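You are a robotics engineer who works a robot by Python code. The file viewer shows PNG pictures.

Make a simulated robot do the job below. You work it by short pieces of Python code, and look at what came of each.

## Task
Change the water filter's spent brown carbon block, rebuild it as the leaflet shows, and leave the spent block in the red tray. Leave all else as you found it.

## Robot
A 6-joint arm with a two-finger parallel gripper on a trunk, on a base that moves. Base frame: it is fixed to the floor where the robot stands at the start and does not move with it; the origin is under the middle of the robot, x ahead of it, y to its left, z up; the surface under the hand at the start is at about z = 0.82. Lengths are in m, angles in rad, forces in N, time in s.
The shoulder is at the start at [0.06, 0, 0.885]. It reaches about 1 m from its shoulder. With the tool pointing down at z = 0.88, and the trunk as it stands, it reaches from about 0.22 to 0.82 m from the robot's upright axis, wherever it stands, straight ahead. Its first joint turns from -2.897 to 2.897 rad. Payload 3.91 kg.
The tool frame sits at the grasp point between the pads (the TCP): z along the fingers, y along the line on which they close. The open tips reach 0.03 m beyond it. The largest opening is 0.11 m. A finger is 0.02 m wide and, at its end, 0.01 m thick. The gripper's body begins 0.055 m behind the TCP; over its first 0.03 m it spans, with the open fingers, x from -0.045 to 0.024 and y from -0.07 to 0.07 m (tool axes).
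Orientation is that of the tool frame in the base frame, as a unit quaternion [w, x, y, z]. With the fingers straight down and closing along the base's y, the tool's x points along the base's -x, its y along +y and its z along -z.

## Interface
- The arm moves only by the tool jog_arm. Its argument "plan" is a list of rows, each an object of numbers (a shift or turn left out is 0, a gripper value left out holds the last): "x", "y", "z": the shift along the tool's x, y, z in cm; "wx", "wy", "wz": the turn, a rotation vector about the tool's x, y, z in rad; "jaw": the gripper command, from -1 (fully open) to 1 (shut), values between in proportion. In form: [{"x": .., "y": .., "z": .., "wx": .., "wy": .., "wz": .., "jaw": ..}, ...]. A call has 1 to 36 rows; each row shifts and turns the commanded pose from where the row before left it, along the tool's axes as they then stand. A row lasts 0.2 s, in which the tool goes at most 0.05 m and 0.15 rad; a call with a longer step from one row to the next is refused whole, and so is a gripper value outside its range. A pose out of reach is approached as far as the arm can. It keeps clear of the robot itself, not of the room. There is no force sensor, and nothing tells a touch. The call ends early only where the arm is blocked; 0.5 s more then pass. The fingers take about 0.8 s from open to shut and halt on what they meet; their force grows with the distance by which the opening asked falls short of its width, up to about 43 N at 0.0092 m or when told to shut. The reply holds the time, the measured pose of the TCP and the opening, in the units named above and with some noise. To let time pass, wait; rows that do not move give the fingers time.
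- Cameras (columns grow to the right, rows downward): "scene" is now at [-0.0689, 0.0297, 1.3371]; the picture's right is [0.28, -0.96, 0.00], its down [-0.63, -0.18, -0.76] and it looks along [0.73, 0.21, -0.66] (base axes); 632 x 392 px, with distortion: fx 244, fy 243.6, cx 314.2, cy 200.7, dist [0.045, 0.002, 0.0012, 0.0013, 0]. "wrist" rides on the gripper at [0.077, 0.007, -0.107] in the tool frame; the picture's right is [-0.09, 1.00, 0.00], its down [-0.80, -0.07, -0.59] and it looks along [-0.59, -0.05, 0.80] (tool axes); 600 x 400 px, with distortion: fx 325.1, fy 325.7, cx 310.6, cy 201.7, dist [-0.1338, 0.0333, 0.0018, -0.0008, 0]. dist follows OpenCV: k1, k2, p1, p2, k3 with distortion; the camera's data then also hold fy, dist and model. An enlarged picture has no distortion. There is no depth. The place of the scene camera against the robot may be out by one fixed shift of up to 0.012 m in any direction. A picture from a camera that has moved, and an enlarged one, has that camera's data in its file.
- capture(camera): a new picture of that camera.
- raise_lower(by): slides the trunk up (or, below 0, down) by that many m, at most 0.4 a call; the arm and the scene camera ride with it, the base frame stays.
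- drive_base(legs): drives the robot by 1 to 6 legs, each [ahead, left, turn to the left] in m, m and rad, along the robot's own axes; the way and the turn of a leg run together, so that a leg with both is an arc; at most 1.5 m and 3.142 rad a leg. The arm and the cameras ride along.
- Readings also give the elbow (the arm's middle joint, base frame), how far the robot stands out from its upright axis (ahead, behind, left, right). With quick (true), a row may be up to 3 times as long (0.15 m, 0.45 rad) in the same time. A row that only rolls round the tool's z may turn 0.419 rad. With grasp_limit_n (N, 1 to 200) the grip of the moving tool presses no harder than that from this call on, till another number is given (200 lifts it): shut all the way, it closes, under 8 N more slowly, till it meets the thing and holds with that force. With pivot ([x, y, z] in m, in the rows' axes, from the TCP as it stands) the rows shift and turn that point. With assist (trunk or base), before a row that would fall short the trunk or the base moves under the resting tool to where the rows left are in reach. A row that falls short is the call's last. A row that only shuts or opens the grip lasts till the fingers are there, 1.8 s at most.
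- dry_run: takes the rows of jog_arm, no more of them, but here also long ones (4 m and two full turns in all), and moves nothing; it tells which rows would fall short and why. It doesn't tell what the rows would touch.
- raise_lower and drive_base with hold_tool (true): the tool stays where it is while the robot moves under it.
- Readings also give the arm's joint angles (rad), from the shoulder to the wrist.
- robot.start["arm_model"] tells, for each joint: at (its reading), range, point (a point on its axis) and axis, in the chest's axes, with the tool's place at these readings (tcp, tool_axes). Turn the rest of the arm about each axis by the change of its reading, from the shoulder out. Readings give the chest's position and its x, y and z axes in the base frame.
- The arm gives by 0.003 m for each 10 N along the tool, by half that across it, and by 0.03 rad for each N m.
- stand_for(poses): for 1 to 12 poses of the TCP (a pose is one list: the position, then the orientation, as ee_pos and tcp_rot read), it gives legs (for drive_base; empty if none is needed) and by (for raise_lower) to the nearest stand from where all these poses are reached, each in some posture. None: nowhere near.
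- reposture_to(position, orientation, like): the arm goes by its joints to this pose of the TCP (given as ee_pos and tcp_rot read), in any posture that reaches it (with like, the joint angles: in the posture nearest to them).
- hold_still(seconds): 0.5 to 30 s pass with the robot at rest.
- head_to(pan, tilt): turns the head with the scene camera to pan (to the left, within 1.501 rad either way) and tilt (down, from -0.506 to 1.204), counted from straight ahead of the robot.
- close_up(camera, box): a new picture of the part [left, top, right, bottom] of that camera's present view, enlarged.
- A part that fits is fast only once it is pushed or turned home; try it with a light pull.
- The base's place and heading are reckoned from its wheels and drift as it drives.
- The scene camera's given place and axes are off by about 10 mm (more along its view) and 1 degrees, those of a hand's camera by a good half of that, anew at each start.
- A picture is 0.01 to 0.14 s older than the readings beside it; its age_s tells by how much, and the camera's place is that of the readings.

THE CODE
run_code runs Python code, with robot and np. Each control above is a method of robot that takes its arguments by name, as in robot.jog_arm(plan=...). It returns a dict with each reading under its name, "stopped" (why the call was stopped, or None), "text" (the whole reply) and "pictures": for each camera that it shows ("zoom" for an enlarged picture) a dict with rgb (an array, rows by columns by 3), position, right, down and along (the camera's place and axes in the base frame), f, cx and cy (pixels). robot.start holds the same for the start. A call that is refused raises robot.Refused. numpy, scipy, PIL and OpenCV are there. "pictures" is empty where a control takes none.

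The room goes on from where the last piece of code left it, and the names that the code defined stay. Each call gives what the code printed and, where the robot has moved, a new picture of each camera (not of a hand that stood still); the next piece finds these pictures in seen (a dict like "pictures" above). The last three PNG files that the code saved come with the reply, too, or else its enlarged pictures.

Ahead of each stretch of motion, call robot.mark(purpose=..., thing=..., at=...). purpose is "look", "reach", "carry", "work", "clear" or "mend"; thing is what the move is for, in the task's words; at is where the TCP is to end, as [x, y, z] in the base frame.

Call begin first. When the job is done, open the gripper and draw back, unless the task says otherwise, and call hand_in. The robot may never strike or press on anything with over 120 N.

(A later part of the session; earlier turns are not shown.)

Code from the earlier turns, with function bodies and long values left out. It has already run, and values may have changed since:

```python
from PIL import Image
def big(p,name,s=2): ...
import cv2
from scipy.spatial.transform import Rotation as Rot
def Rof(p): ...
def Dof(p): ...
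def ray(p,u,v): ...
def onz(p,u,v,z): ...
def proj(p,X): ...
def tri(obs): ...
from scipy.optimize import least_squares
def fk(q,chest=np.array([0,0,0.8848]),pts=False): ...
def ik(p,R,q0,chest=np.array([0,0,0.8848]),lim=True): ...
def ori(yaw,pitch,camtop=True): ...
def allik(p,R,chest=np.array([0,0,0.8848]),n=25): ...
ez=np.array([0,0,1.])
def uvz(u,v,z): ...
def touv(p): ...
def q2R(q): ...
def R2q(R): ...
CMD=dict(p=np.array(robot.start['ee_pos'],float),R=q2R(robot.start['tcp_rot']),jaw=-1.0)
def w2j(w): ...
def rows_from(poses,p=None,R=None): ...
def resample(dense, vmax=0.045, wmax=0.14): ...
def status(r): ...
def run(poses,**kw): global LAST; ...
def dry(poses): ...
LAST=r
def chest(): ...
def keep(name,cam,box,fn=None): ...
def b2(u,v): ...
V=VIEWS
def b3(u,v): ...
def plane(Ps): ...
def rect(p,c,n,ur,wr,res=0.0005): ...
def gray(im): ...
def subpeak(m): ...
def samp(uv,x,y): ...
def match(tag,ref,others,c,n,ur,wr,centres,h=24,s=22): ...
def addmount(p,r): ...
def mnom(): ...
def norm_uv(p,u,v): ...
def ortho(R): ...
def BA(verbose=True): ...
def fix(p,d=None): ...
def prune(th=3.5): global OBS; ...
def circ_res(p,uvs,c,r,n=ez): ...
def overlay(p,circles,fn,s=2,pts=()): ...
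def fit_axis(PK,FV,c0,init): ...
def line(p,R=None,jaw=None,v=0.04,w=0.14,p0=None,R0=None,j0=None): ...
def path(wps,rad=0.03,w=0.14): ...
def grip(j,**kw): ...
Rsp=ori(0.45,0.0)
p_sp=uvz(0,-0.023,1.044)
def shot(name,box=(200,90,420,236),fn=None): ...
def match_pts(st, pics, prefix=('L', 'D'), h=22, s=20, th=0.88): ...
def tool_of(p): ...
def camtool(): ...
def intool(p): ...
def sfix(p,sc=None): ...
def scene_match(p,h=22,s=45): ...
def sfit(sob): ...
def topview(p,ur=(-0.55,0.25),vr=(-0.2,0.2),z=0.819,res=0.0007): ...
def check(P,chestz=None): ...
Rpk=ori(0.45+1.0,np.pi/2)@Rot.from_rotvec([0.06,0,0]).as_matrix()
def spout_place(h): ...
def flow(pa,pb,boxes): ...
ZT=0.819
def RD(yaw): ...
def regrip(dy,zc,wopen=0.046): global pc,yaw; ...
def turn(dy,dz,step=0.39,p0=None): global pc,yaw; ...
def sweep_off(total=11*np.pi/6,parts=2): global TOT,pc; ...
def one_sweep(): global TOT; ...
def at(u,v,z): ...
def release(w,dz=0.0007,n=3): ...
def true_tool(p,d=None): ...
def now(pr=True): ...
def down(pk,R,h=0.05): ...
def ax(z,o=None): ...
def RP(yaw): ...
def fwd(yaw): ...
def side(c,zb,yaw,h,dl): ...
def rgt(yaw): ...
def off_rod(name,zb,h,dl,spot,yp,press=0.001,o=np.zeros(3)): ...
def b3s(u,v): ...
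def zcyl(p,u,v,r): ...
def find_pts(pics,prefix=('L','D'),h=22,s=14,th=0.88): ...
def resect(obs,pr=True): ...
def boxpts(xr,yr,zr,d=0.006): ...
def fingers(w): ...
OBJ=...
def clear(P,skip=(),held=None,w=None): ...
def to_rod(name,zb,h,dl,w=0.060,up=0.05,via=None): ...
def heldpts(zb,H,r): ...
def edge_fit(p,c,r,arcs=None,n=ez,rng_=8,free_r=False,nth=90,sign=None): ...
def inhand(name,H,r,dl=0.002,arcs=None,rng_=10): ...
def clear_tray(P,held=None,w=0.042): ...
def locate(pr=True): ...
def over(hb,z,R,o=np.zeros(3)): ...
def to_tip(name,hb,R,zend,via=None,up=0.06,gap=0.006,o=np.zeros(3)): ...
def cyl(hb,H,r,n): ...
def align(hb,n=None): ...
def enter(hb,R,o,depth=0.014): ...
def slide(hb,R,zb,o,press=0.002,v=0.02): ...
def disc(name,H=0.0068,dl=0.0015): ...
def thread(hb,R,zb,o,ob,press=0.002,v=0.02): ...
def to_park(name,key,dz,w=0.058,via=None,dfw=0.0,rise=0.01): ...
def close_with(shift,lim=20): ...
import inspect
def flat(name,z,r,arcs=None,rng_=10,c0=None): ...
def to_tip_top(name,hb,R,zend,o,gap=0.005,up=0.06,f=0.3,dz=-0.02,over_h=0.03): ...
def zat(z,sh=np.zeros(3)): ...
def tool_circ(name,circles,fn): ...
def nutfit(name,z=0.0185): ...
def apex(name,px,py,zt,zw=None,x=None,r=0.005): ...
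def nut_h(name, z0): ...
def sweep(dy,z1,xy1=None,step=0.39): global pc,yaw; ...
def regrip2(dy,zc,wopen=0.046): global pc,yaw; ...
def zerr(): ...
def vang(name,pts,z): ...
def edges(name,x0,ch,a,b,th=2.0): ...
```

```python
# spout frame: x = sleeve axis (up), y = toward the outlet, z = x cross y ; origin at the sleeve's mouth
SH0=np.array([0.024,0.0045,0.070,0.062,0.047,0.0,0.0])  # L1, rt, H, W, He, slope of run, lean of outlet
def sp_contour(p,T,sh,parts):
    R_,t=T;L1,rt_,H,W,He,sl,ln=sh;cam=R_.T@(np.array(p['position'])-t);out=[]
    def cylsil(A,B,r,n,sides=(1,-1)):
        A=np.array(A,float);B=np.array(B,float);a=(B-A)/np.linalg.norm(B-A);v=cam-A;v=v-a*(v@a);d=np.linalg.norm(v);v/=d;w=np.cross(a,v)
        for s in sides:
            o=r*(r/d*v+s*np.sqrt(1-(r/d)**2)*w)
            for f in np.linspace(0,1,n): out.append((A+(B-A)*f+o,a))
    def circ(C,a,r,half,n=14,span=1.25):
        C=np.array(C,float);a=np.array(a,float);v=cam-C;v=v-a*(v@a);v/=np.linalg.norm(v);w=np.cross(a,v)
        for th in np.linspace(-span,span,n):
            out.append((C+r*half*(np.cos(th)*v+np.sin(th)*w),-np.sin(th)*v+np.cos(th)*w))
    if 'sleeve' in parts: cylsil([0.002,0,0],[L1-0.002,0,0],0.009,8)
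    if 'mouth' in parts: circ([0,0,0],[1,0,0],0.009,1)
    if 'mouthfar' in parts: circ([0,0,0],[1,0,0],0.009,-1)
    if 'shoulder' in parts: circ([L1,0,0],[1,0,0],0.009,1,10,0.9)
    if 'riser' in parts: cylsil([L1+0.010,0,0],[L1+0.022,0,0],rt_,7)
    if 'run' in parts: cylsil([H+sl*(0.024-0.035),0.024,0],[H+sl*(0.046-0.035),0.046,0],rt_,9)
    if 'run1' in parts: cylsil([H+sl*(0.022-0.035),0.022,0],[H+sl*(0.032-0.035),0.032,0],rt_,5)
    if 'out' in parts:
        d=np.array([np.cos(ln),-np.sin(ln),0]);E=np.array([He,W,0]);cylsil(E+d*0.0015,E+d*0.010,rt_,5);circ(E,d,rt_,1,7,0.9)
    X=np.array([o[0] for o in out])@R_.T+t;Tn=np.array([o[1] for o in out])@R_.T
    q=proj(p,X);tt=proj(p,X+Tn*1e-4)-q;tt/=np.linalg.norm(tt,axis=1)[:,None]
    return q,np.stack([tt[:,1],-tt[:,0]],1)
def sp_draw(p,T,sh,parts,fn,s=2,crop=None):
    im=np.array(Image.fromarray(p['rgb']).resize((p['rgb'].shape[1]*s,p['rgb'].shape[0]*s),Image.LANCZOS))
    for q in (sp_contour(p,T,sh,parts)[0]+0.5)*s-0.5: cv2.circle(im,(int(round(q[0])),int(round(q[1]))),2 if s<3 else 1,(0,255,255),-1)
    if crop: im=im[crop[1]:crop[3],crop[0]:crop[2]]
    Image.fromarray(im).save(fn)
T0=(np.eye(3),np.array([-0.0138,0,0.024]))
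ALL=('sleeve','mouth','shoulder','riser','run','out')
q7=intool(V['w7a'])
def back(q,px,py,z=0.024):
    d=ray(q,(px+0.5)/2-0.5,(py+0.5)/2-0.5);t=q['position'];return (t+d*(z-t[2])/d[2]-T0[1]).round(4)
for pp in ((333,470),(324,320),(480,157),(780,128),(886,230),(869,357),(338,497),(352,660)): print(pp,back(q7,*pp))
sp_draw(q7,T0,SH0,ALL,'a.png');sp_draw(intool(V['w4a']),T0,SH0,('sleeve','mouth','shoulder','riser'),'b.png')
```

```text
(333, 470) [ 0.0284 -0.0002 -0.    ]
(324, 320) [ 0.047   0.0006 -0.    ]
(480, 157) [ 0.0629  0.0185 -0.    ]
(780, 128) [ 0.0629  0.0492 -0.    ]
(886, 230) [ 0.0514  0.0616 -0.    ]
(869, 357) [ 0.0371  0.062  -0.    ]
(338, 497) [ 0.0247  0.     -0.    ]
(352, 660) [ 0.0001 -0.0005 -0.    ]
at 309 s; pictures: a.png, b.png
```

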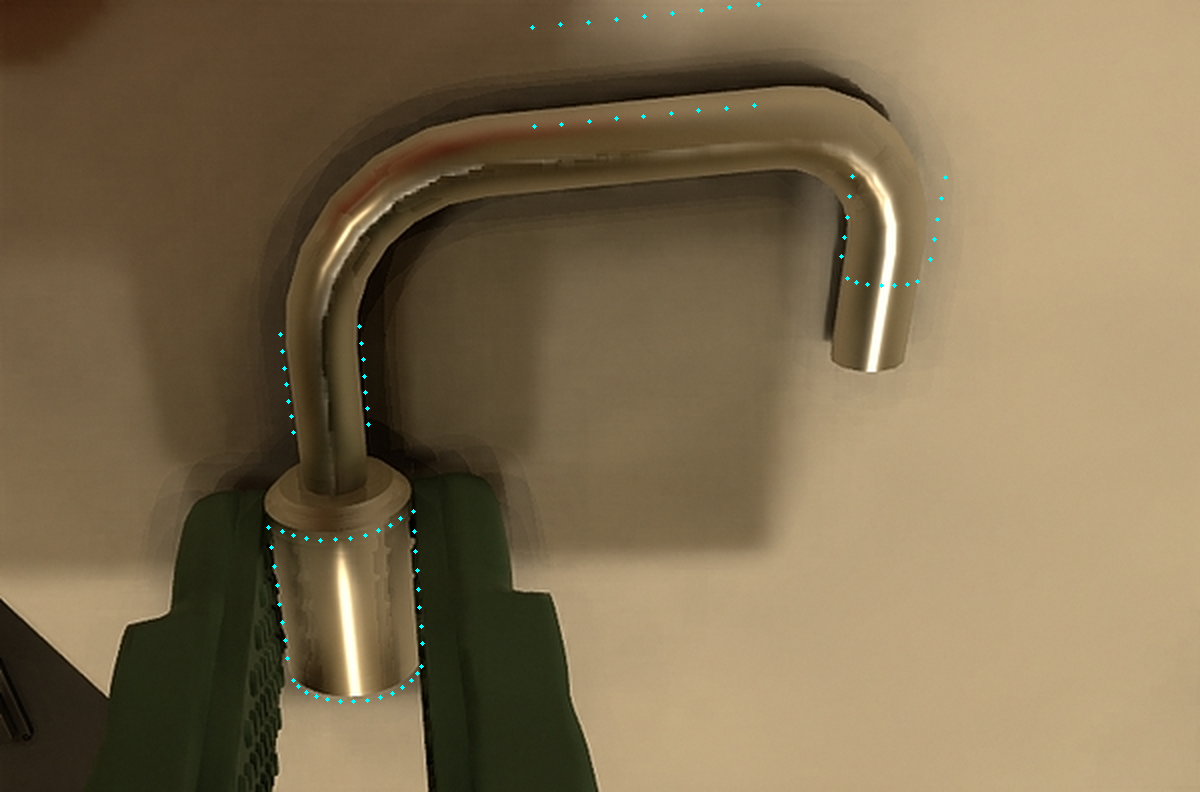

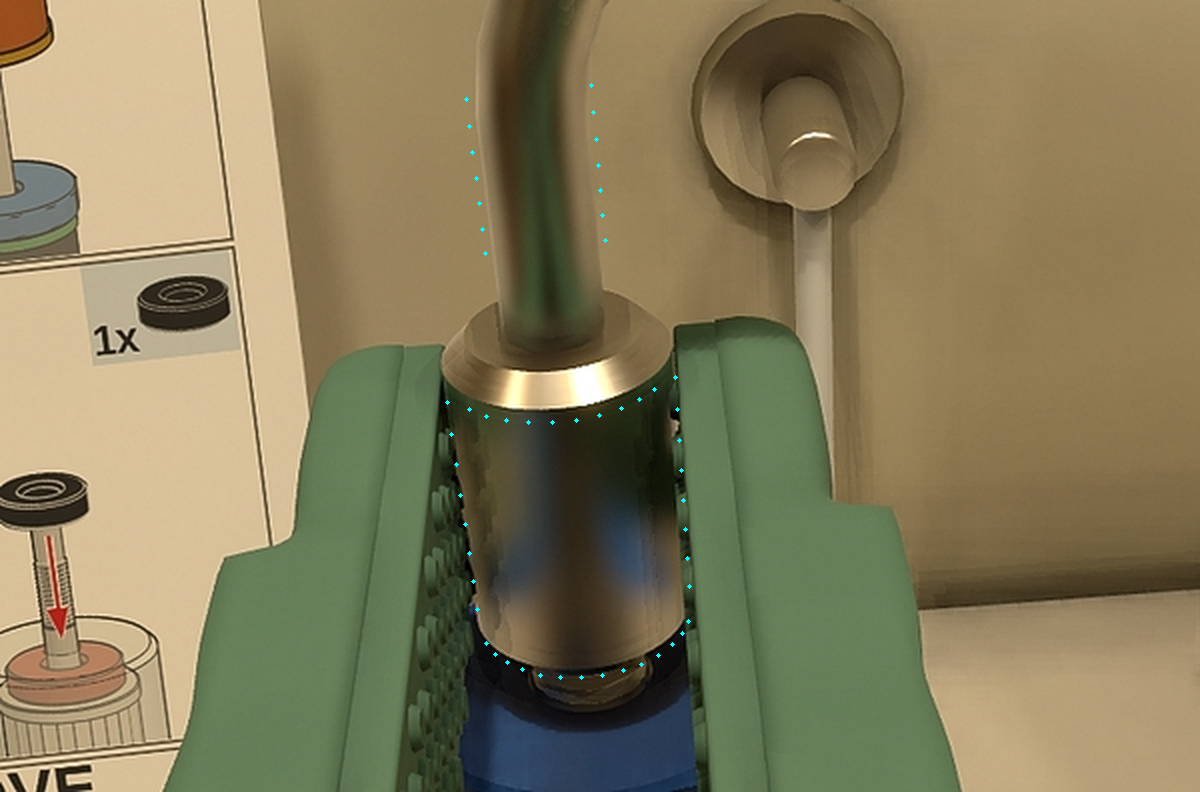

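```python
def sp_edges(p,T,sh,parts,rg):
    q,N=sp_contour(p,T,sh,parts);im=cv2.GaussianBlur(p['rgb'].astype(np.float32),(0,0),0.7)
    s=np.arange(-rg,rg+0.01,0.25);E=np.full_like(q,np.nan)
    for i,(a,n) in enumerate(zip(q,N)):
        L=(a+s[:,None]*n).astype(np.float32)
        if L.min()<1 or L[:,0].max()>im.shape[1]-2 or L[:,1].max()>im.shape[0]-2: continue
        v=cv2.remap(im,L[None,:,0],L[None,:,1],cv2.INTER_LINEAR)[0];g=np.linalg.norm(v[4:]-v[:-4],axis=1);k=np.argmax(g)
        if g[k]>5 and 0<k<len(g)-1: E[i]=L[k+2]
    return E
def mkT(T,x): return (T[0]@Rot.from_rotvec(x[3:6]).as_matrix(),T[1]+T[0]@x[:3])
def sp_res(p,T,sh,parts,E):
    q,N=sp_contour(p,T,sh,parts);r=((q-E)*N).sum(1);return r[~np.isnan(r)]
SH=np.array([0.024,0.004,0.0625,0.062,0.0365,0,0]);T4=(np.eye(3),np.array([-0.013,-0.0002,0.024]));T7=T4
P4=('sleeve','mouth','shoulder','riser')
q4=intool(V['w4a']);q6=intool(V['w6a'])
for rg in (4,2.5,2):
    E4=sp_edges(q4,T4,SH,P4,rg*1.3);E7=sp_edges(q7,T7,SH,ALL,rg);E6=sp_edges(q6,T4,SH,ALL,rg)
    def f(x):
        sh=SH+x[:7];Ta=mkT(T4,x[7:13]);Tb=mkT(T7,x[13:19])
        return np.r_[sp_res(q4,Ta,sh,P4,E4),sp_res(q6,Ta,sh,ALL,E6),sp_res(q7,Tb,sh,ALL,E7),Rot.from_matrix(Ta[0]).as_rotvec()/0.006,(Ta[1]-Tb[1])/0.0003,Rot.from_matrix(Tb[0]).as_rotvec()/0.02,(Ta[1][2]-0.024)/0.001]
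    s=least_squares(f,np.zeros(19),x_scale=0.001,loss='cauchy',f_scale=0.5);x=s.x
    SH=SH+x[:7];T4=mkT(T4,x[7:13]);T7=mkT(T7,x[13:19])
    print(np.median(np.abs(s.fun)).round(2),SH.round(4),T4[1].round(4),Rot.from_matrix(T4[0]).as_rotvec().round(3),T7[1].round(4),Rot.from_matrix(T7[0]).as_rotvec().round(3))
sp_draw(q7,T7,SH,ALL,'a.png');sp_draw(q4,T4,SH,P4,'b.png')
```

```text
0.26 [0.025  0.004  0.0645 0.0635 0.0381 0.0074 0.0039] [-0.0162 -0.0005  0.0282] [ 0.    -0.002  0.008] [-0.0161 -0.0006  0.0283] [-0.001  0.003  0.008]
0.29 [0.0251 0.004  0.0647 0.0637 0.0383 0.0104 0.0074] [-0.0164 -0.0006  0.0286] [ 0.    -0.002  0.01 ] [-0.0164 -0.0006  0.0286] [-0.001  0.002  0.009]
0.27 [0.0251 0.004  0.0649 0.0638 0.0384 0.0093 0.0056] [-0.0166 -0.0006  0.0288] [ 0.    -0.002  0.01 ] [-0.0166 -0.0006  0.0289] [-0.003  0.002  0.008]
at 309 s; pictures: a.png, b.png
```

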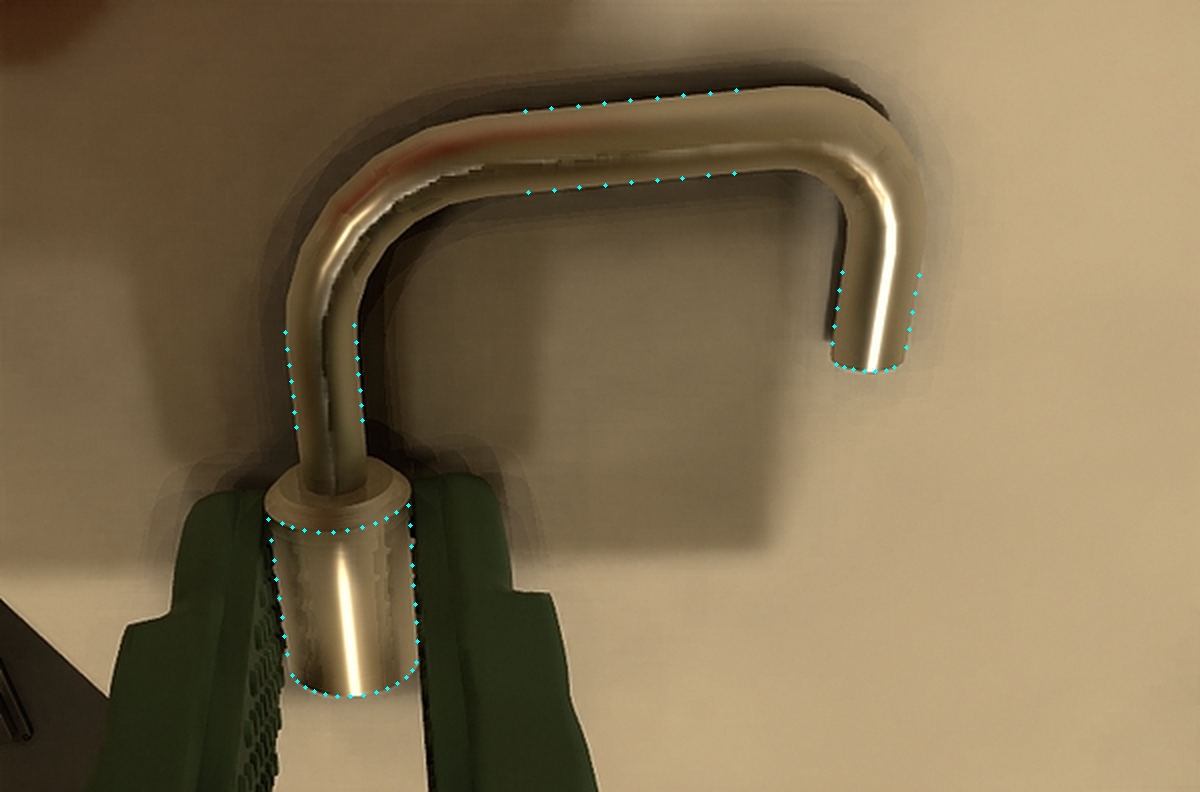

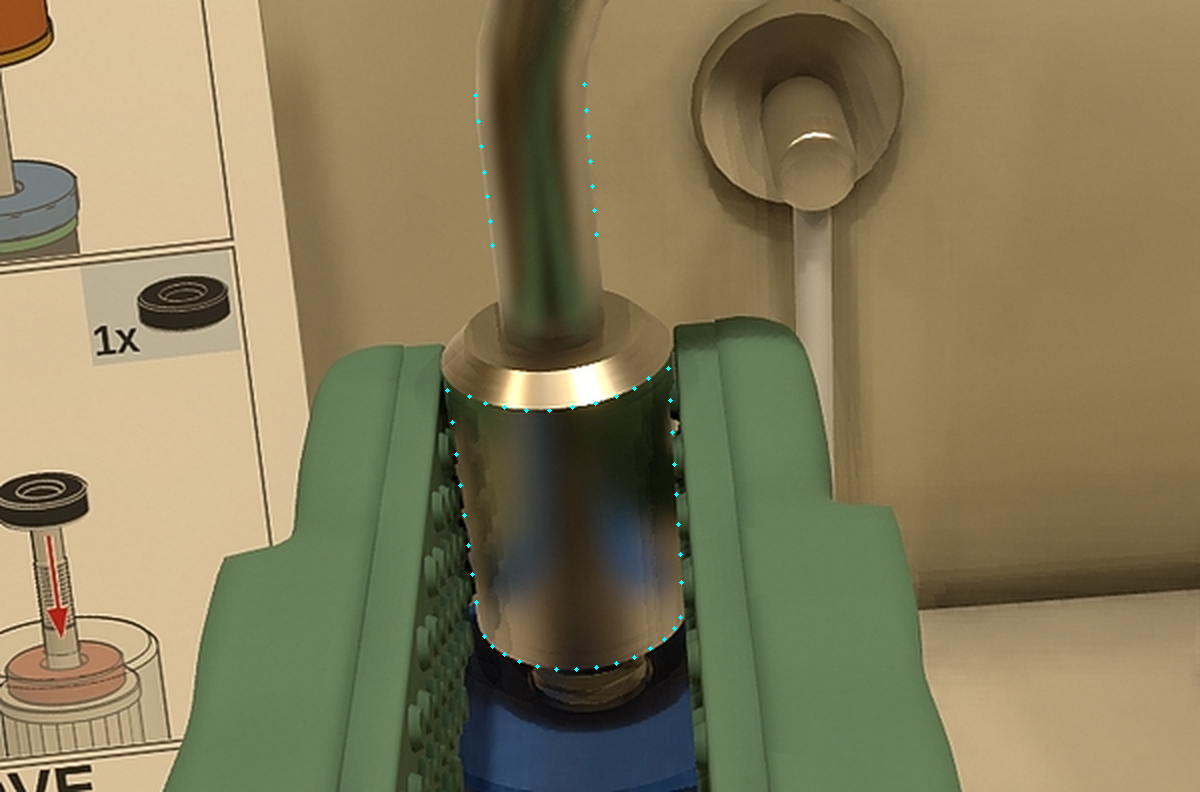

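```python
src=inspect.getsource(sp_contour).replace('L1,rt_,H,W,He,sl,ln=sh','L1,rt_,H,W,He,sl,ln,Rs=sh').replace('0.009,','Rs,')
exec(src)
k=0.131/0.1358;tc=camtool()[0]
SH=np.r_[SH[:5]*k,0,0,0.009*k];T4=(T4[0],tc+(T4[1]-tc)*k);T7=(T7[0],tc+(T7[1]-tc)*k)
pt8,Rt8=true_tool(V['w8a'])
TL=(Rt8@T7[0],pt8+Rt8@T7[1])
TL=mkT(TL,np.array([0,0,-0.003,0,-0.12,0]))
views={'w8a':ALL,'x36s':('sleeve','mouthfar','mouth','riser','run1'),'wVs':('sleeve','mouthfar','mouth','riser','run1'),'x27':ALL,'waa':ALL}
for nm,fn in (('w8a','a.png'),('x36s','b.png'),('x27','c.png')): sp_draw(fix(V[nm]),TL,SH,views[nm],fn)
print(SH,T4[1])
```

```text
[0.0242 0.0039 0.0626 0.0616 0.037  0.     0.     0.0087] [-0.0131 -0.0003  0.0238]
at 309 s; pictures: a.png, b.png, c.png
```

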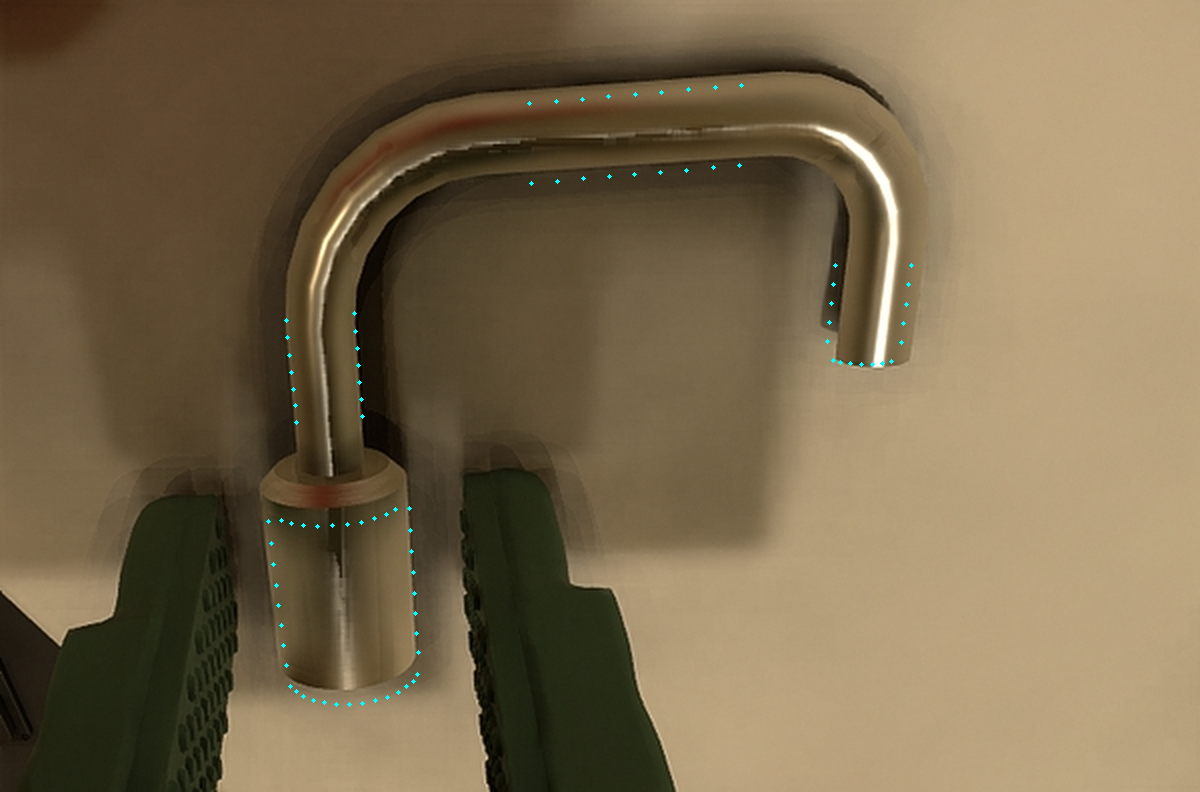

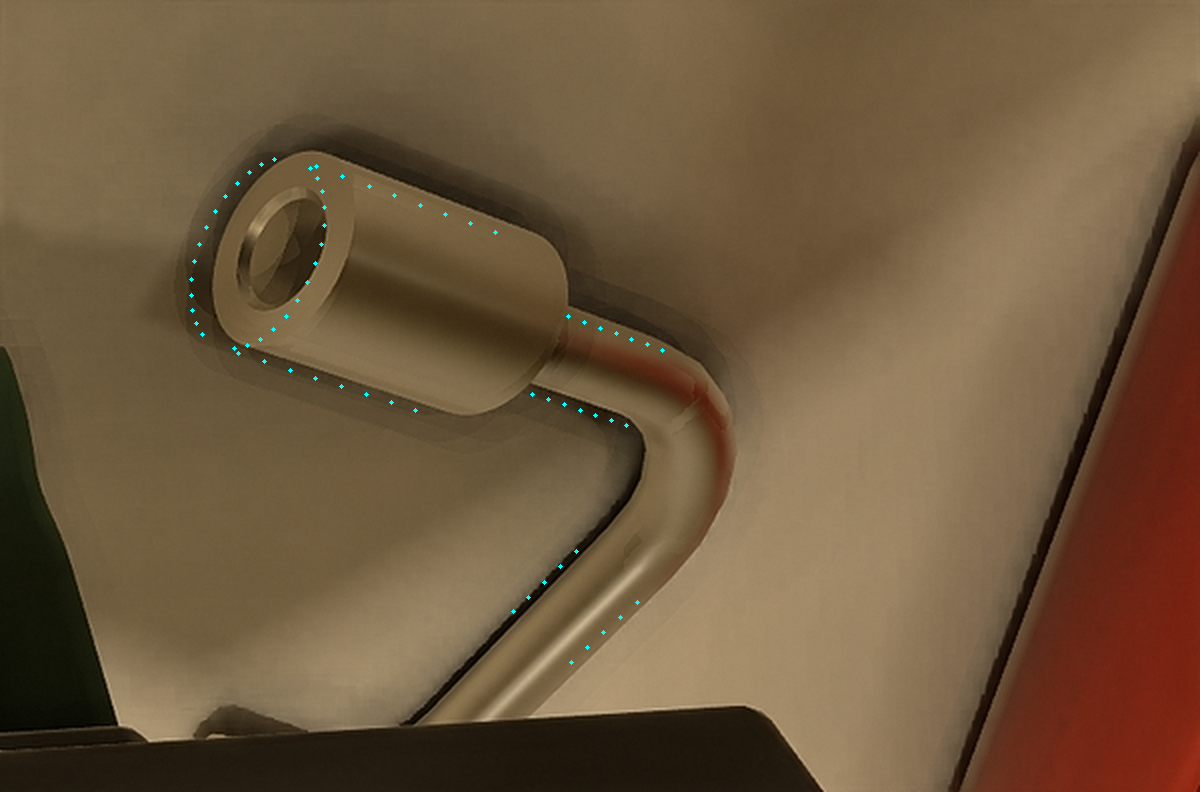

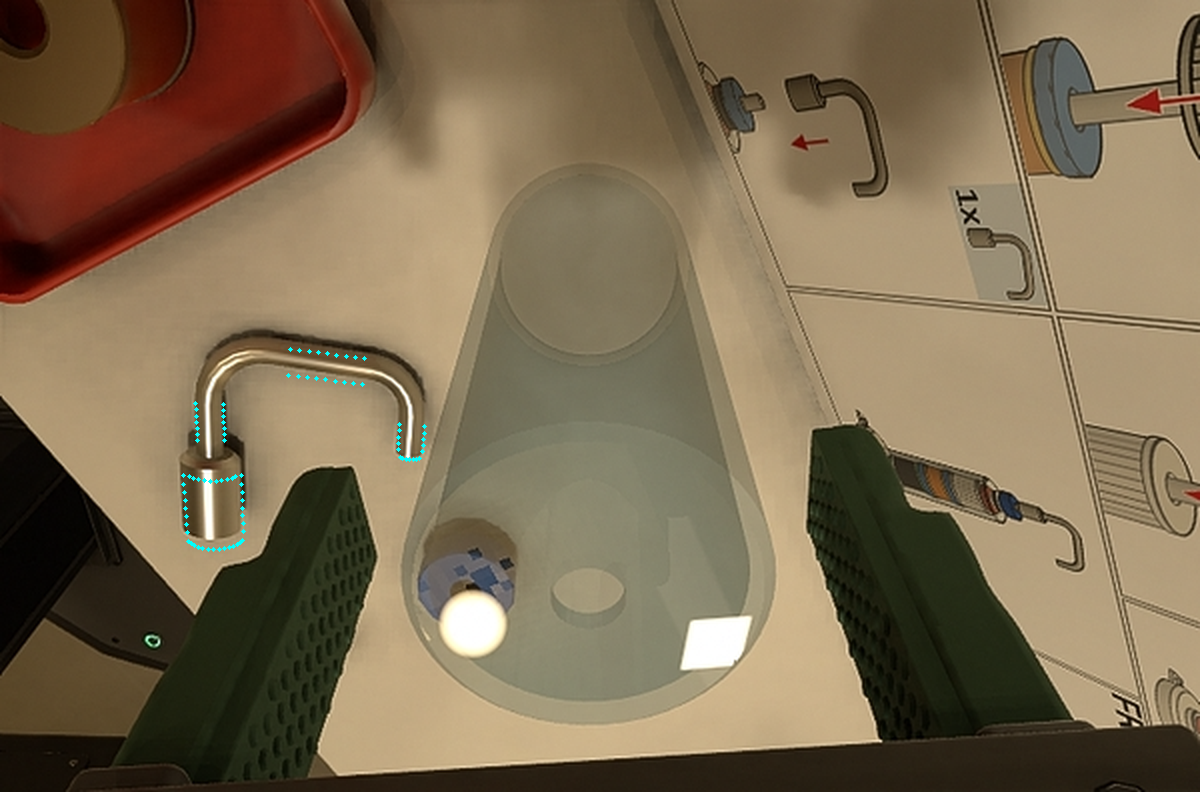

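```python
R0=ori(1.45,np.pi/2)@Rot.from_rotvec([0,-0.125,0]).as_matrix()
TL=(R0,TL[1]+R0@np.array([0.0025,0,0]));TL[1][2]=ZT+0.009+0.024*0.125
D={k:np.zeros(6) for k in views}
def vp(k,d): return fix(V[k],d)
# coarse per-view shift by matching edge energy
for k in views:
    best=None;g=cv2.GaussianBlur(V[k]['rgb'].astype(np.float32),(0,0),1.0);gx=cv2.Sobel(g,cv2.CV_32F,1,0);gy=cv2.Sobel(g,cv2.CV_32F,0,1)
    q,N=sp_contour(fix(V[k]),TL,SH,views[k])
    for dx in range(-10,11):
        for dy in range(-10,11):
            i=np.clip(np.round(q+[dx,dy]).astype(int),0,[599,395]);e_=np.minimum(np.linalg.norm(gx[i[:,1],i[:,0]]*N[:,:1]+gy[i[:,1],i[:,0]]*N[:,1:],axis=1),90).sum()
            if best is None or e_>best[0]: best=(e_,dx,dy)
    p=fix(V[k]);dist=(TL[1]-p['position'])@p['along'];D[k][:3]=-(p['right']*best[1]+p['down']*best[2])*dist/p['f'];print(k,best[1:],D[k][:3].round(4))
ks=list(views)
for rg in (3.5,2.5,2,2):
    E={k:sp_edges(vp(k,D[k]),TL,SH,views[k],rg*(0.7 if k in('x27','waa') else 1)) for k in ks}
    E4=sp_edges(q4,T4,SH,P4,2.5);E6=sp_edges(q6,T4,SH,ALL,2)
    def f(x):
        sh=SH+x[:8];Ta=mkT(T4,x[8:14]);Tl=mkT(TL,x[14:20]);r=[sp_res(q4,Ta,sh,P4,E4),sp_res(q6,Ta,sh,ALL,E6)]
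        r+=[sp_res(vp(k,D[k]+x[20+6*i:26+6*i]),Tl,sh,views[k],E[k]) for i,k in enumerate(ks)]
        r=np.concatenate(r);r=np.sign(r)*np.sqrt(np.log1p((r/0.4)**2))
        pri=[np.r_[(D[k]+x[20+6*i:26+6*i])[:3]/0.0009,(D[k]+x[20+6*i:26+6*i])[3:]/0.0025] for i,k in enumerate(ks)]
        return np.r_[r*0.5,np.concatenate(pri),Rot.from_matrix(Ta[0]).as_rotvec()/0.006,(Ta[1][2]-0.0237)/0.001,sh[5]/0.003,sh[6]/0.005]
    s=least_squares(f,np.zeros(20+6*len(ks)),x_scale=0.001);x=s.x
    SH=SH+x[:8];T4=mkT(T4,x[8:14]);TL=mkT(TL,x[14:20])
    for i,k in enumerate(ks): D[k]=D[k]+x[20+6*i:26+6*i]
    print(round(s.cost,1),SH.round(4),T4[1].round(4),Rot.from_matrix(T4[0]).as_rotvec().round(3),'lying',touv(TL[1]),Rot.from_matrix(ori(1.45,np.pi/2).T@TL[0]).as_rotvec().round(3))
print({k:(D[k]*1000).round(1) for k in ks})
for nm,fn in (('w8a','a.png'),('x36s','b.png'),('x27','c.png')): sp_draw(vp(nm,D[nm]),TL,SH,views[nm],fn)
print('shoulder low',(TL[1]+TL[0]@np.array([SH[0],0,SH[7]]))[2],'run low',(TL[1]+TL[0]@np.array([SH[2],0.02,SH[1]]))[2],(TL[1]+TL[0]@np.array([SH[2],0.05,SH[1]]))[2])
```

```text
w8a (-1, 7) [ 0.0005  0.0014 -0.0011]
x36s (1, -4) [ 0.0006 -0.      0.0004]
wVs (7, -6) [ 0.0011 -0.0009  0.0006]
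x27 (-1, 0) [ 0.0007  0.     -0.    ]
waa (-1, 0) [ 0.0007  0.     -0.    ]
39.0 [0.0243 0.0039 0.0622 0.0619 0.0363 0.0002 0.0001 0.0089] [-0.0131 -0.0001  0.0241] [ 0.003 -0.003  0.002] lying [-0.2997 -0.1126  0.8314] [ 0.009 -0.129  0.013]
28.7 [ 0.0242  0.0039  0.0621  0.062   0.0361  0.0001 -0.0001  0.009 ] [-0.013  -0.0001  0.0241] [ 0.005 -0.004  0.001] lying [-0.2999 -0.1125  0.831 ] [ 0.009 -0.13   0.014]
27.4 [ 0.0242  0.0039  0.062   0.062   0.0361  0.0005 -0.0004  0.009 ] [-0.013  -0.0001  0.0241] [ 0.005 -0.005  0.   ] lying [-0.2999 -0.1125  0.8311] [ 0.012 -0.129  0.014]
26.9 [ 0.0242  0.0039  0.0621  0.062   0.0361  0.0006 -0.0002  0.009 ] [-0.0131 -0.0001  0.0241] [ 0.005 -0.005 -0.   ] lying [-0.2999 -0.1126  0.8311] [ 0.012 -0.13   0.015]
{'w8a': array([-0.4,  0.7, -0.3,  0.6,  0.5, -0.5]), 'x36s': array([-0.3,  0.3,  0.4,  1.1, -0.1, -0.4]), 'wVs': array([ 0.6, -0.5, -0.1, -0.7, -0.5,  0.4]), 'x27': array([ 0. , -0.2,  0.2, -0.7,  0.2,  0.3]), 'waa': array([-0. , -0.3, -0.2, -0.3, -0.3,  0.1])}
shoulder low 0.8190635541681266 run low 0.818941712882586 0.8186090880916638
at 309 s; pictures: a.png, b.png, c.png
```

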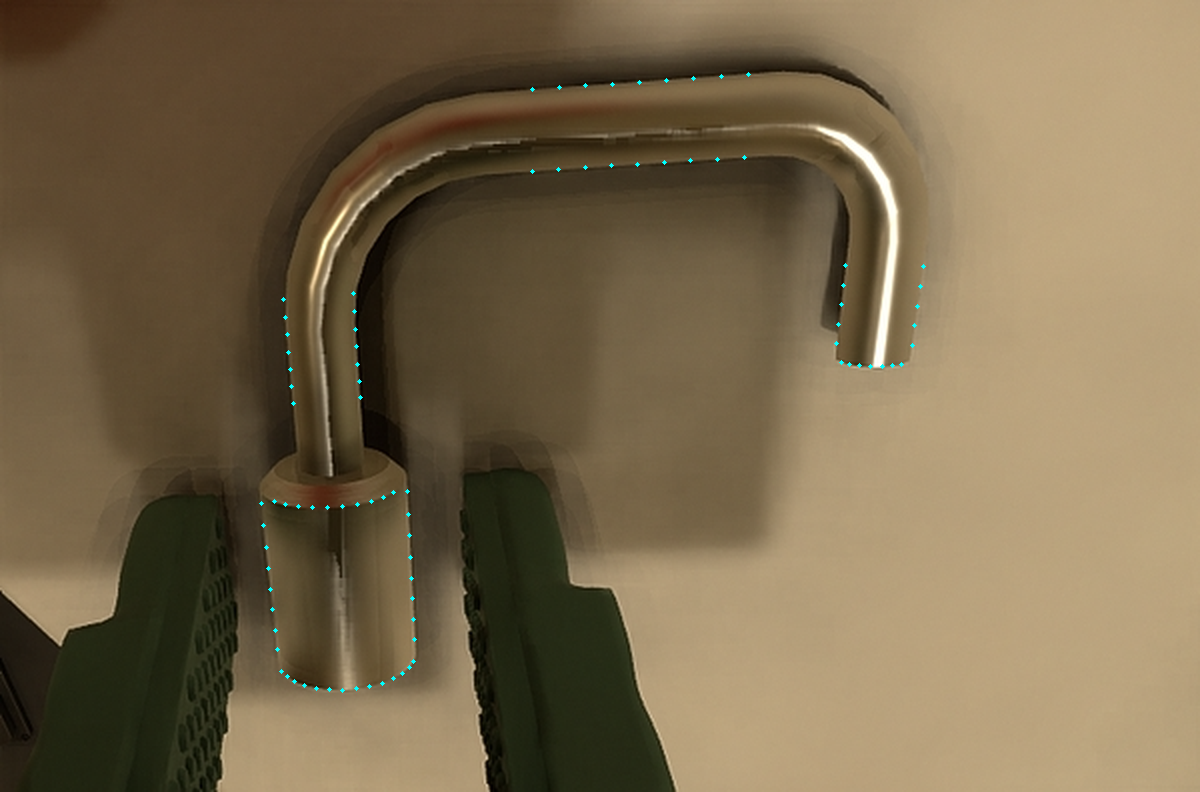

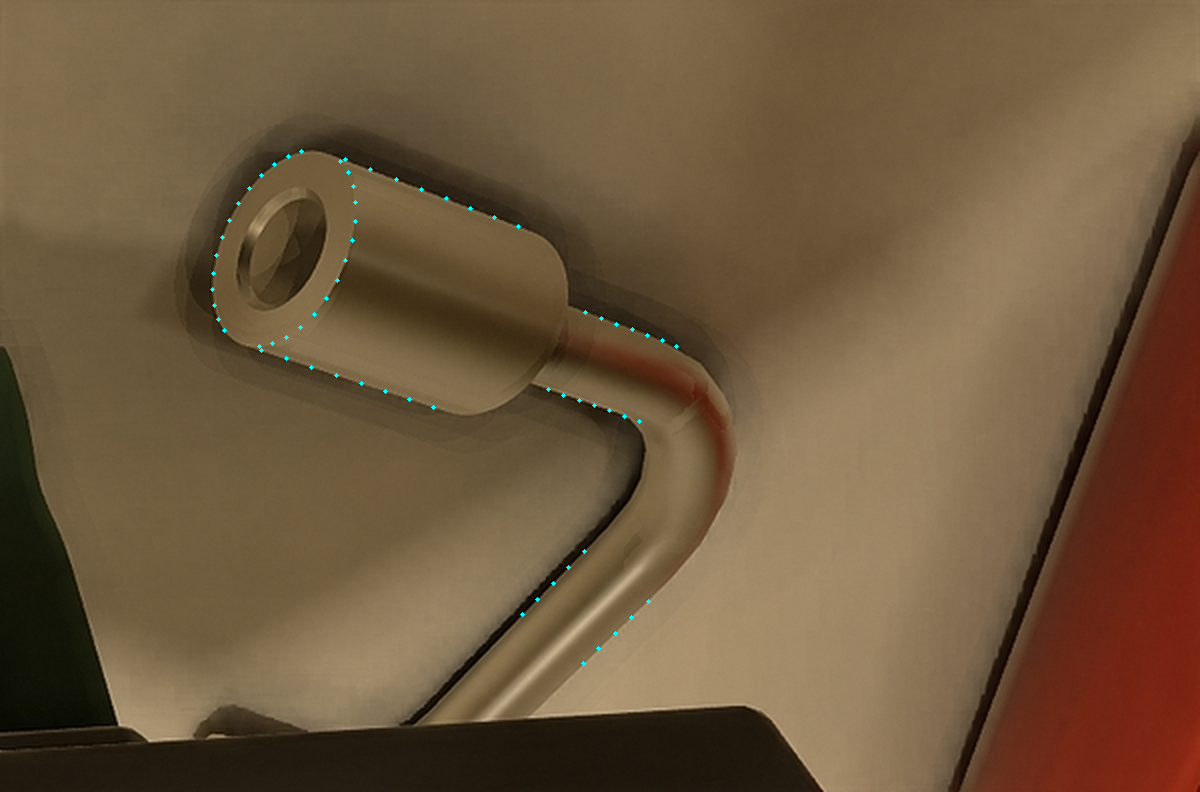

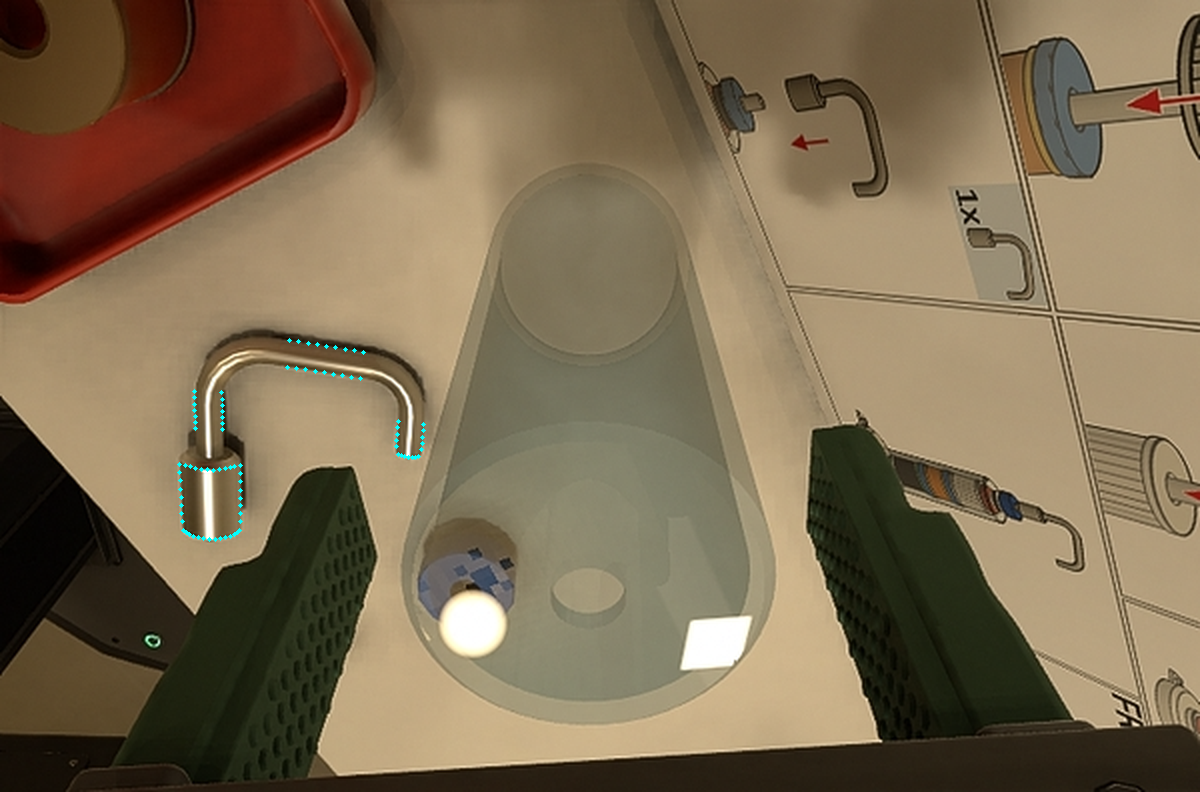

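```python
SH=np.array([0.0242,0.0039,0.062,0.062,0.036,0,0,0.009])
Rg=TL[0]@Rot.from_rotvec([-0.008,0,0]).as_matrix()
pk=TL[1]-Rg@np.array([-0.013,0,0.0235])+np.array([0.0012,0.0008,-0.0008])
for k in ('sp1','sp2','sp3'): OBJ.pop(k,None)
OBJ['tray']=(-0.432,-0.046,0.075,0.845)
Rm=Rot.from_matrix(np.array([CMD['R'],Rg])).mean().as_matrix()
P=path([(CMD['p']+ez*0.06,None,None,0.03,0.025),(uvz(-0.15,-0.055,1.04),Rm,w2j(0.04),0.047,0.06),(pk-Rg[:,2]*0.065,Rg,w2j(0.034),0.047,0.025),(pk-Rg[:,2]*0.012,None,None,0.02,0),(pk,None,None,0.005)])
check(P);clear(P)
print(np.array([touv(p[0]) for p in P]).round(3))
print(robot.dry_run(plan=rows_from(P))['text'][:200])
```

```text
Traceback (most recent call last):
  File "code26", line 5, in check
    qn,e=ik(p,R,q,ch);mx=max(mx,np.abs(qn-q).max());q=qn;out.append(np.r_[q[JI],e])
         ~~^^^^^^^^^^
  File "code5", line 21, in ik
    if lim: s=least_squares(f,np.clip(x0,RG[JI,0]+1e-3,RG[JI,1]-1e-3),bounds=(RG[JI,0],RG[JI,1]))
              ~~~~~~~~~~~~~^^^^^^^^^^^^^^^^^^^^^^^^^^^^^^^^^^^^^^^^^^^^^^^^^^^^^^^^^^^^^^^^^^^^^^
  File "code5", line 18, in f
    q=np.zeros(7);q[JI]=x;pp,RR=fk(q,chest)
                                ~~^^^^^^^^^
  File "code5", line 15, in fk
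    return R@T0+t+chest,R@R0
           ~^~~
ValueError: setting an array element with a sequence. The requested array has an inhomogeneous shape after 2 dimensions. The detected shape was (2, 3) + inhomogeneous part.
at 309 s; pictures: none, as the robot has not moved
```

```python
am=robot.start['arm_model']; print(am.keys() if isinstance(am,dict) else am)
import types,dis
G=set()
def gl(code):
    s={i.argval for i in dis.get_instructions(code) if i.opname=='LOAD_GLOBAL'}
    for c_ in code.co_consts:
        if isinstance(c_,types.CodeType): s|=gl(c_)
    return s
use={}
for nm,fn in list(globals().items()):
    if isinstance(fn,types.FunctionType) and fn.__code__.co_filename.startswith('code'):
        for g_ in gl(fn.__code__):
            if g_ in globals() and not callable(globals()[g_]) and not isinstance(globals()[g_],types.ModuleType): use.setdefault(g_,[]).append(nm)
print({k:v[:3] for k,v in use.items()})
print(am['tcp'],am['tool_axes'])
```

```text
dict_keys(['at', 'range', 'point', 'axis', 'slides', 'tcp', 'tool_axes'])
{'robot': ['zoom', 'run', 'dry'], 'PT': ['fk'], 'T0': ['fk', 'back'], 'JI': ['fk', 'ik', 'status'], 'Q0': ['fk'], 'R0': ['fk'], 'AX': ['fk'], 'RG': ['ik', 'allik'], 'rng': ['allik'], 'F': ['uvz', 'touv', 'topview'], 'ez': ['uvz', 'topview', 'turn'], 'eu': ['uvz', 'touv', 'rect'], 'ev': ['uvz', 'touv', 'topview'], 'CMD': ['rows_from', 'status', 'run'], 'LOG': ['run'], 'LAST': ['chest', 'keep', 'check'], 'VIEWS': ['keep'], 'OBS': ['match', 'BA', 'prune'], 'MNT': ['addmount', 'mnom'], 'TOBS': ['BA'], 'MC': ['fix', 'camtool'], 'WP': ['prune', 'match_pts', 'scene_match'], 'DST': ['prune', 'match_pts', 'scene_match'], 'n1n': ['match_pts', 'scene_match', 'find_pts'], 'SC': ['sfix', 'sfit'], 'ZT': ['spout_place', 'off_rod', 'clear'], 'Rpk': ['spout_place'],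 'yaw': ['turn', 'regrip', 'sweep'], 'pc': ['turn', 'sweep_off', 'one_sweep'], 'TOT': ['sweep_off', 'one_sweep'], 'ZN0': ['one_sweep'], 'OFF': ['ax'], 'TH': ['RP'], 'YF': ['off_rod', 'to_rod', 'align'], 'T4': ['f'], 'views': ['f'], 'E6': ['f'], 'TL': ['f'], 'SH': ['f'], 'D': ['f'], 'E': ['f'], 'E4': ['f'], 'q6': ['f'], 'ALL': ['f'], 'ks': ['f'], 'q4': ['f'], 'P4': ['f'], 'OBJ': ['clear'], 'BODY': ['clear', 'clear_tray'], 'c1n': ['clear'], 'V': ['inhand', 'disc', 'flat'], 'rt': ['inhand', 'disc'], 'nup': ['inhand', 'disc'], 'ft': ['inhand', 'disc'], 'cn': ['inhand', 'disc'], 'TRAY': ['clear_tray'], 'PARK': ['to_park'], 'RREF': ['disc'], 'tz': ['flat', 'nut_h'], 'pa': ['zat'], 'C0': ['nutfit'], 'pax': ['regrip2']}
[0.4292, 0.0791, 0.1844] [[-1.0, 0.0002, -0.0004], [0.0002, 1.0, 0.0001], [0.0004, 0.0001, -1.0]]
at 309 s; pictures: none, as the robot has not moved
```

```python
T0=np.array(am['tcp']);R0=np.array(am['tool_axes']).T
pp,RR=fk(np.array(LAST['joint angles']),chest());print(pp-np.array(LAST['ee_pos']),Rot.from_matrix(RR@q2R(LAST['tcp_rot']).T).as_rotvec())
check(P);clear(P)
print(np.array([touv(p[0]) for p in P]).round(3))
print(robot.dry_run(plan=rows_from(P))['text'][:200])
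```

```text
[-0.0018 -0.001   0.0008] [ 0.0003  0.0001 -0.0006]
rows 17 max step 0.10 min [-1.18  0.33  1.34 -0.04  0.88  2.9   0.  ] max [-0.399  0.682  1.707 -0.     1.414  2.969  0.   ]
clear mm {'table': np.float64(1.8), 'nut2': np.float64(6.4), 'rod': np.float64(12.8), 'washer2': np.float64(17.1), 'stack': np.float64(21.9)}
[[-0.     0.     1.06 ]
 [-0.002  0.     1.087]
 [-0.027 -0.01   1.091]
 [-0.065 -0.024  1.075]
 [-0.104 -0.038  1.059]
 [-0.143 -0.051  1.04 ]
 [-0.18  -0.062  1.018]
 [-0.216 -0.071  0.992]
 [-0.252 -0.08   0.966]
 [-0.286 -0.089  0.941]
 [-0.31  -0.095  0.922]
 [-0.317 -0.098  0.904]
 [-0.317 -0.1    0.885]
 [-0.315 -0.101  0.868]
 [-0.314 -0.102  0.861]
 [-0.314 -0.102  0.857]
 [-0.313 -0.102  0.852]]
every row is in reach
at 309 s; pictures: scene, wrist
```

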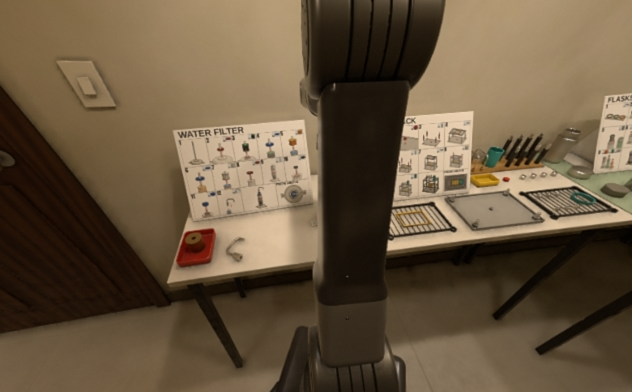

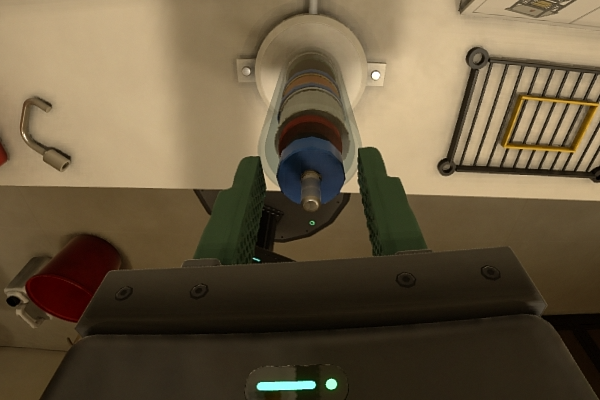

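```python
robot.mark(purpose='reach',thing='spout',at=pk.tolist())
Rm=Rot.from_rotvec([0,0,0.1]).as_matrix()@Rm
P=path([(CMD['p']+ez*0.06,None,None,0.03,0.025),(uvz(-0.15,-0.055,1.04),Rm,w2j(0.04),0.047,0.06),(pk-Rg[:,2]*0.065,Rg,w2j(0.034),0.047,0.025),(pk-Rg[:,2]*0.012,None,None,0.02,0),(pk,None,None,0.005)])
run(P)
def sp_fit(name,T,parts=ALL,rgs=(4,2.5,2),coarse=12,fn=None):
    p=intool(V[name])
    if coarse:
        g=cv2.GaussianBlur(p['rgb'].astype(np.float32),(0,0),1.0);gx=cv2.Sobel(g,cv2.CV_32F,1,0);gy=cv2.Sobel(g,cv2.CV_32F,0,1);q,N=sp_contour(p,T,SH,parts);best=None
        for dx in range(-coarse,coarse+1):
            for dy in range(-coarse,coarse+1):
                i=np.clip(np.round(q+[dx,dy]).astype(int),0,[599,395]);e_=np.minimum(np.linalg.norm(gx[i[:,1],i[:,0]]*N[:,:1]+gy[i[:,1],i[:,0]]*N[:,1:],axis=1),90).sum()
                if best is None or e_>best[0]: best=(e_,dx,dy)
        dist=(T[1]-p['position'])@p['along'];T=(T[0],T[1]+(p['right']*best[1]+p['down']*best[2])*dist/p['f'])
    Ti=T
    for rg in rgs:
        E_=sp_edges(p,T,SH,parts,rg)
        def f(x):
            Tn=mkT(T,x);r=sp_res(p,Tn,SH,parts,E_);r=np.sign(r)*np.sqrt(np.log1p((r/0.4)**2))
            return np.r_[r*0.6,(Tn[1]-Ti[1])/0.003,Rot.from_matrix(Ti[0].T@Tn[0]).as_rotvec()/0.04]
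        s=least_squares(f,np.zeros(6),x_scale=0.001);T=mkT(T,s.x)
    print(name,'mouth mm',(T[1]*1000).round(1),'rot mrad',(Rot.from_matrix(T[0]).as_rotvec()*1000).round(0),'med res %.2f'%np.median(np.abs(sp_res(p,T,SH,parts,E_))))
    if fn: sp_draw(p,T,SH,parts,fn)
    return T
shot('x57',(260,40,480,230));now()
TH_=sp_fit('x57',(np.eye(3),np.array([-0.013,0,0.0235])),fn='a.png')
for k_ in ('w6a','w7a'): sp_fit(k_,(np.eye(3),np.array([-0.013,0,0.0235])))
```

```text
t 313.4 stopped None | tcp uvz [-0.313  -0.1045  0.8538] err mm [-1.9 -1.3  1.9] rot err mrad [-1.3 -3.2  1.7] width 0.035 q [-1.182  0.672  1.717 -0.042  0.878  2.913] chest z 0.984
true uvz [-0.3134 -0.1037  0.8529] err mm (u,v,z) [-0.  -1.4  1. ] tilt mrad [-1.8 -1.9  2.3]
x57 mouth mm [-11.7   0.7  23.3] rot mrad [ 6.  7. -1.] med res 0.24
w6a mouth mm [-12.9  -0.1  24. ] rot mrad [10.  1.  1.] med res 0.21
w7a mouth mm [-13.   -0.   24.1] rot mrad [ 6. -1. -1.] med res 0.20
at 313 s; pictures: scene, wrist, a.png
```

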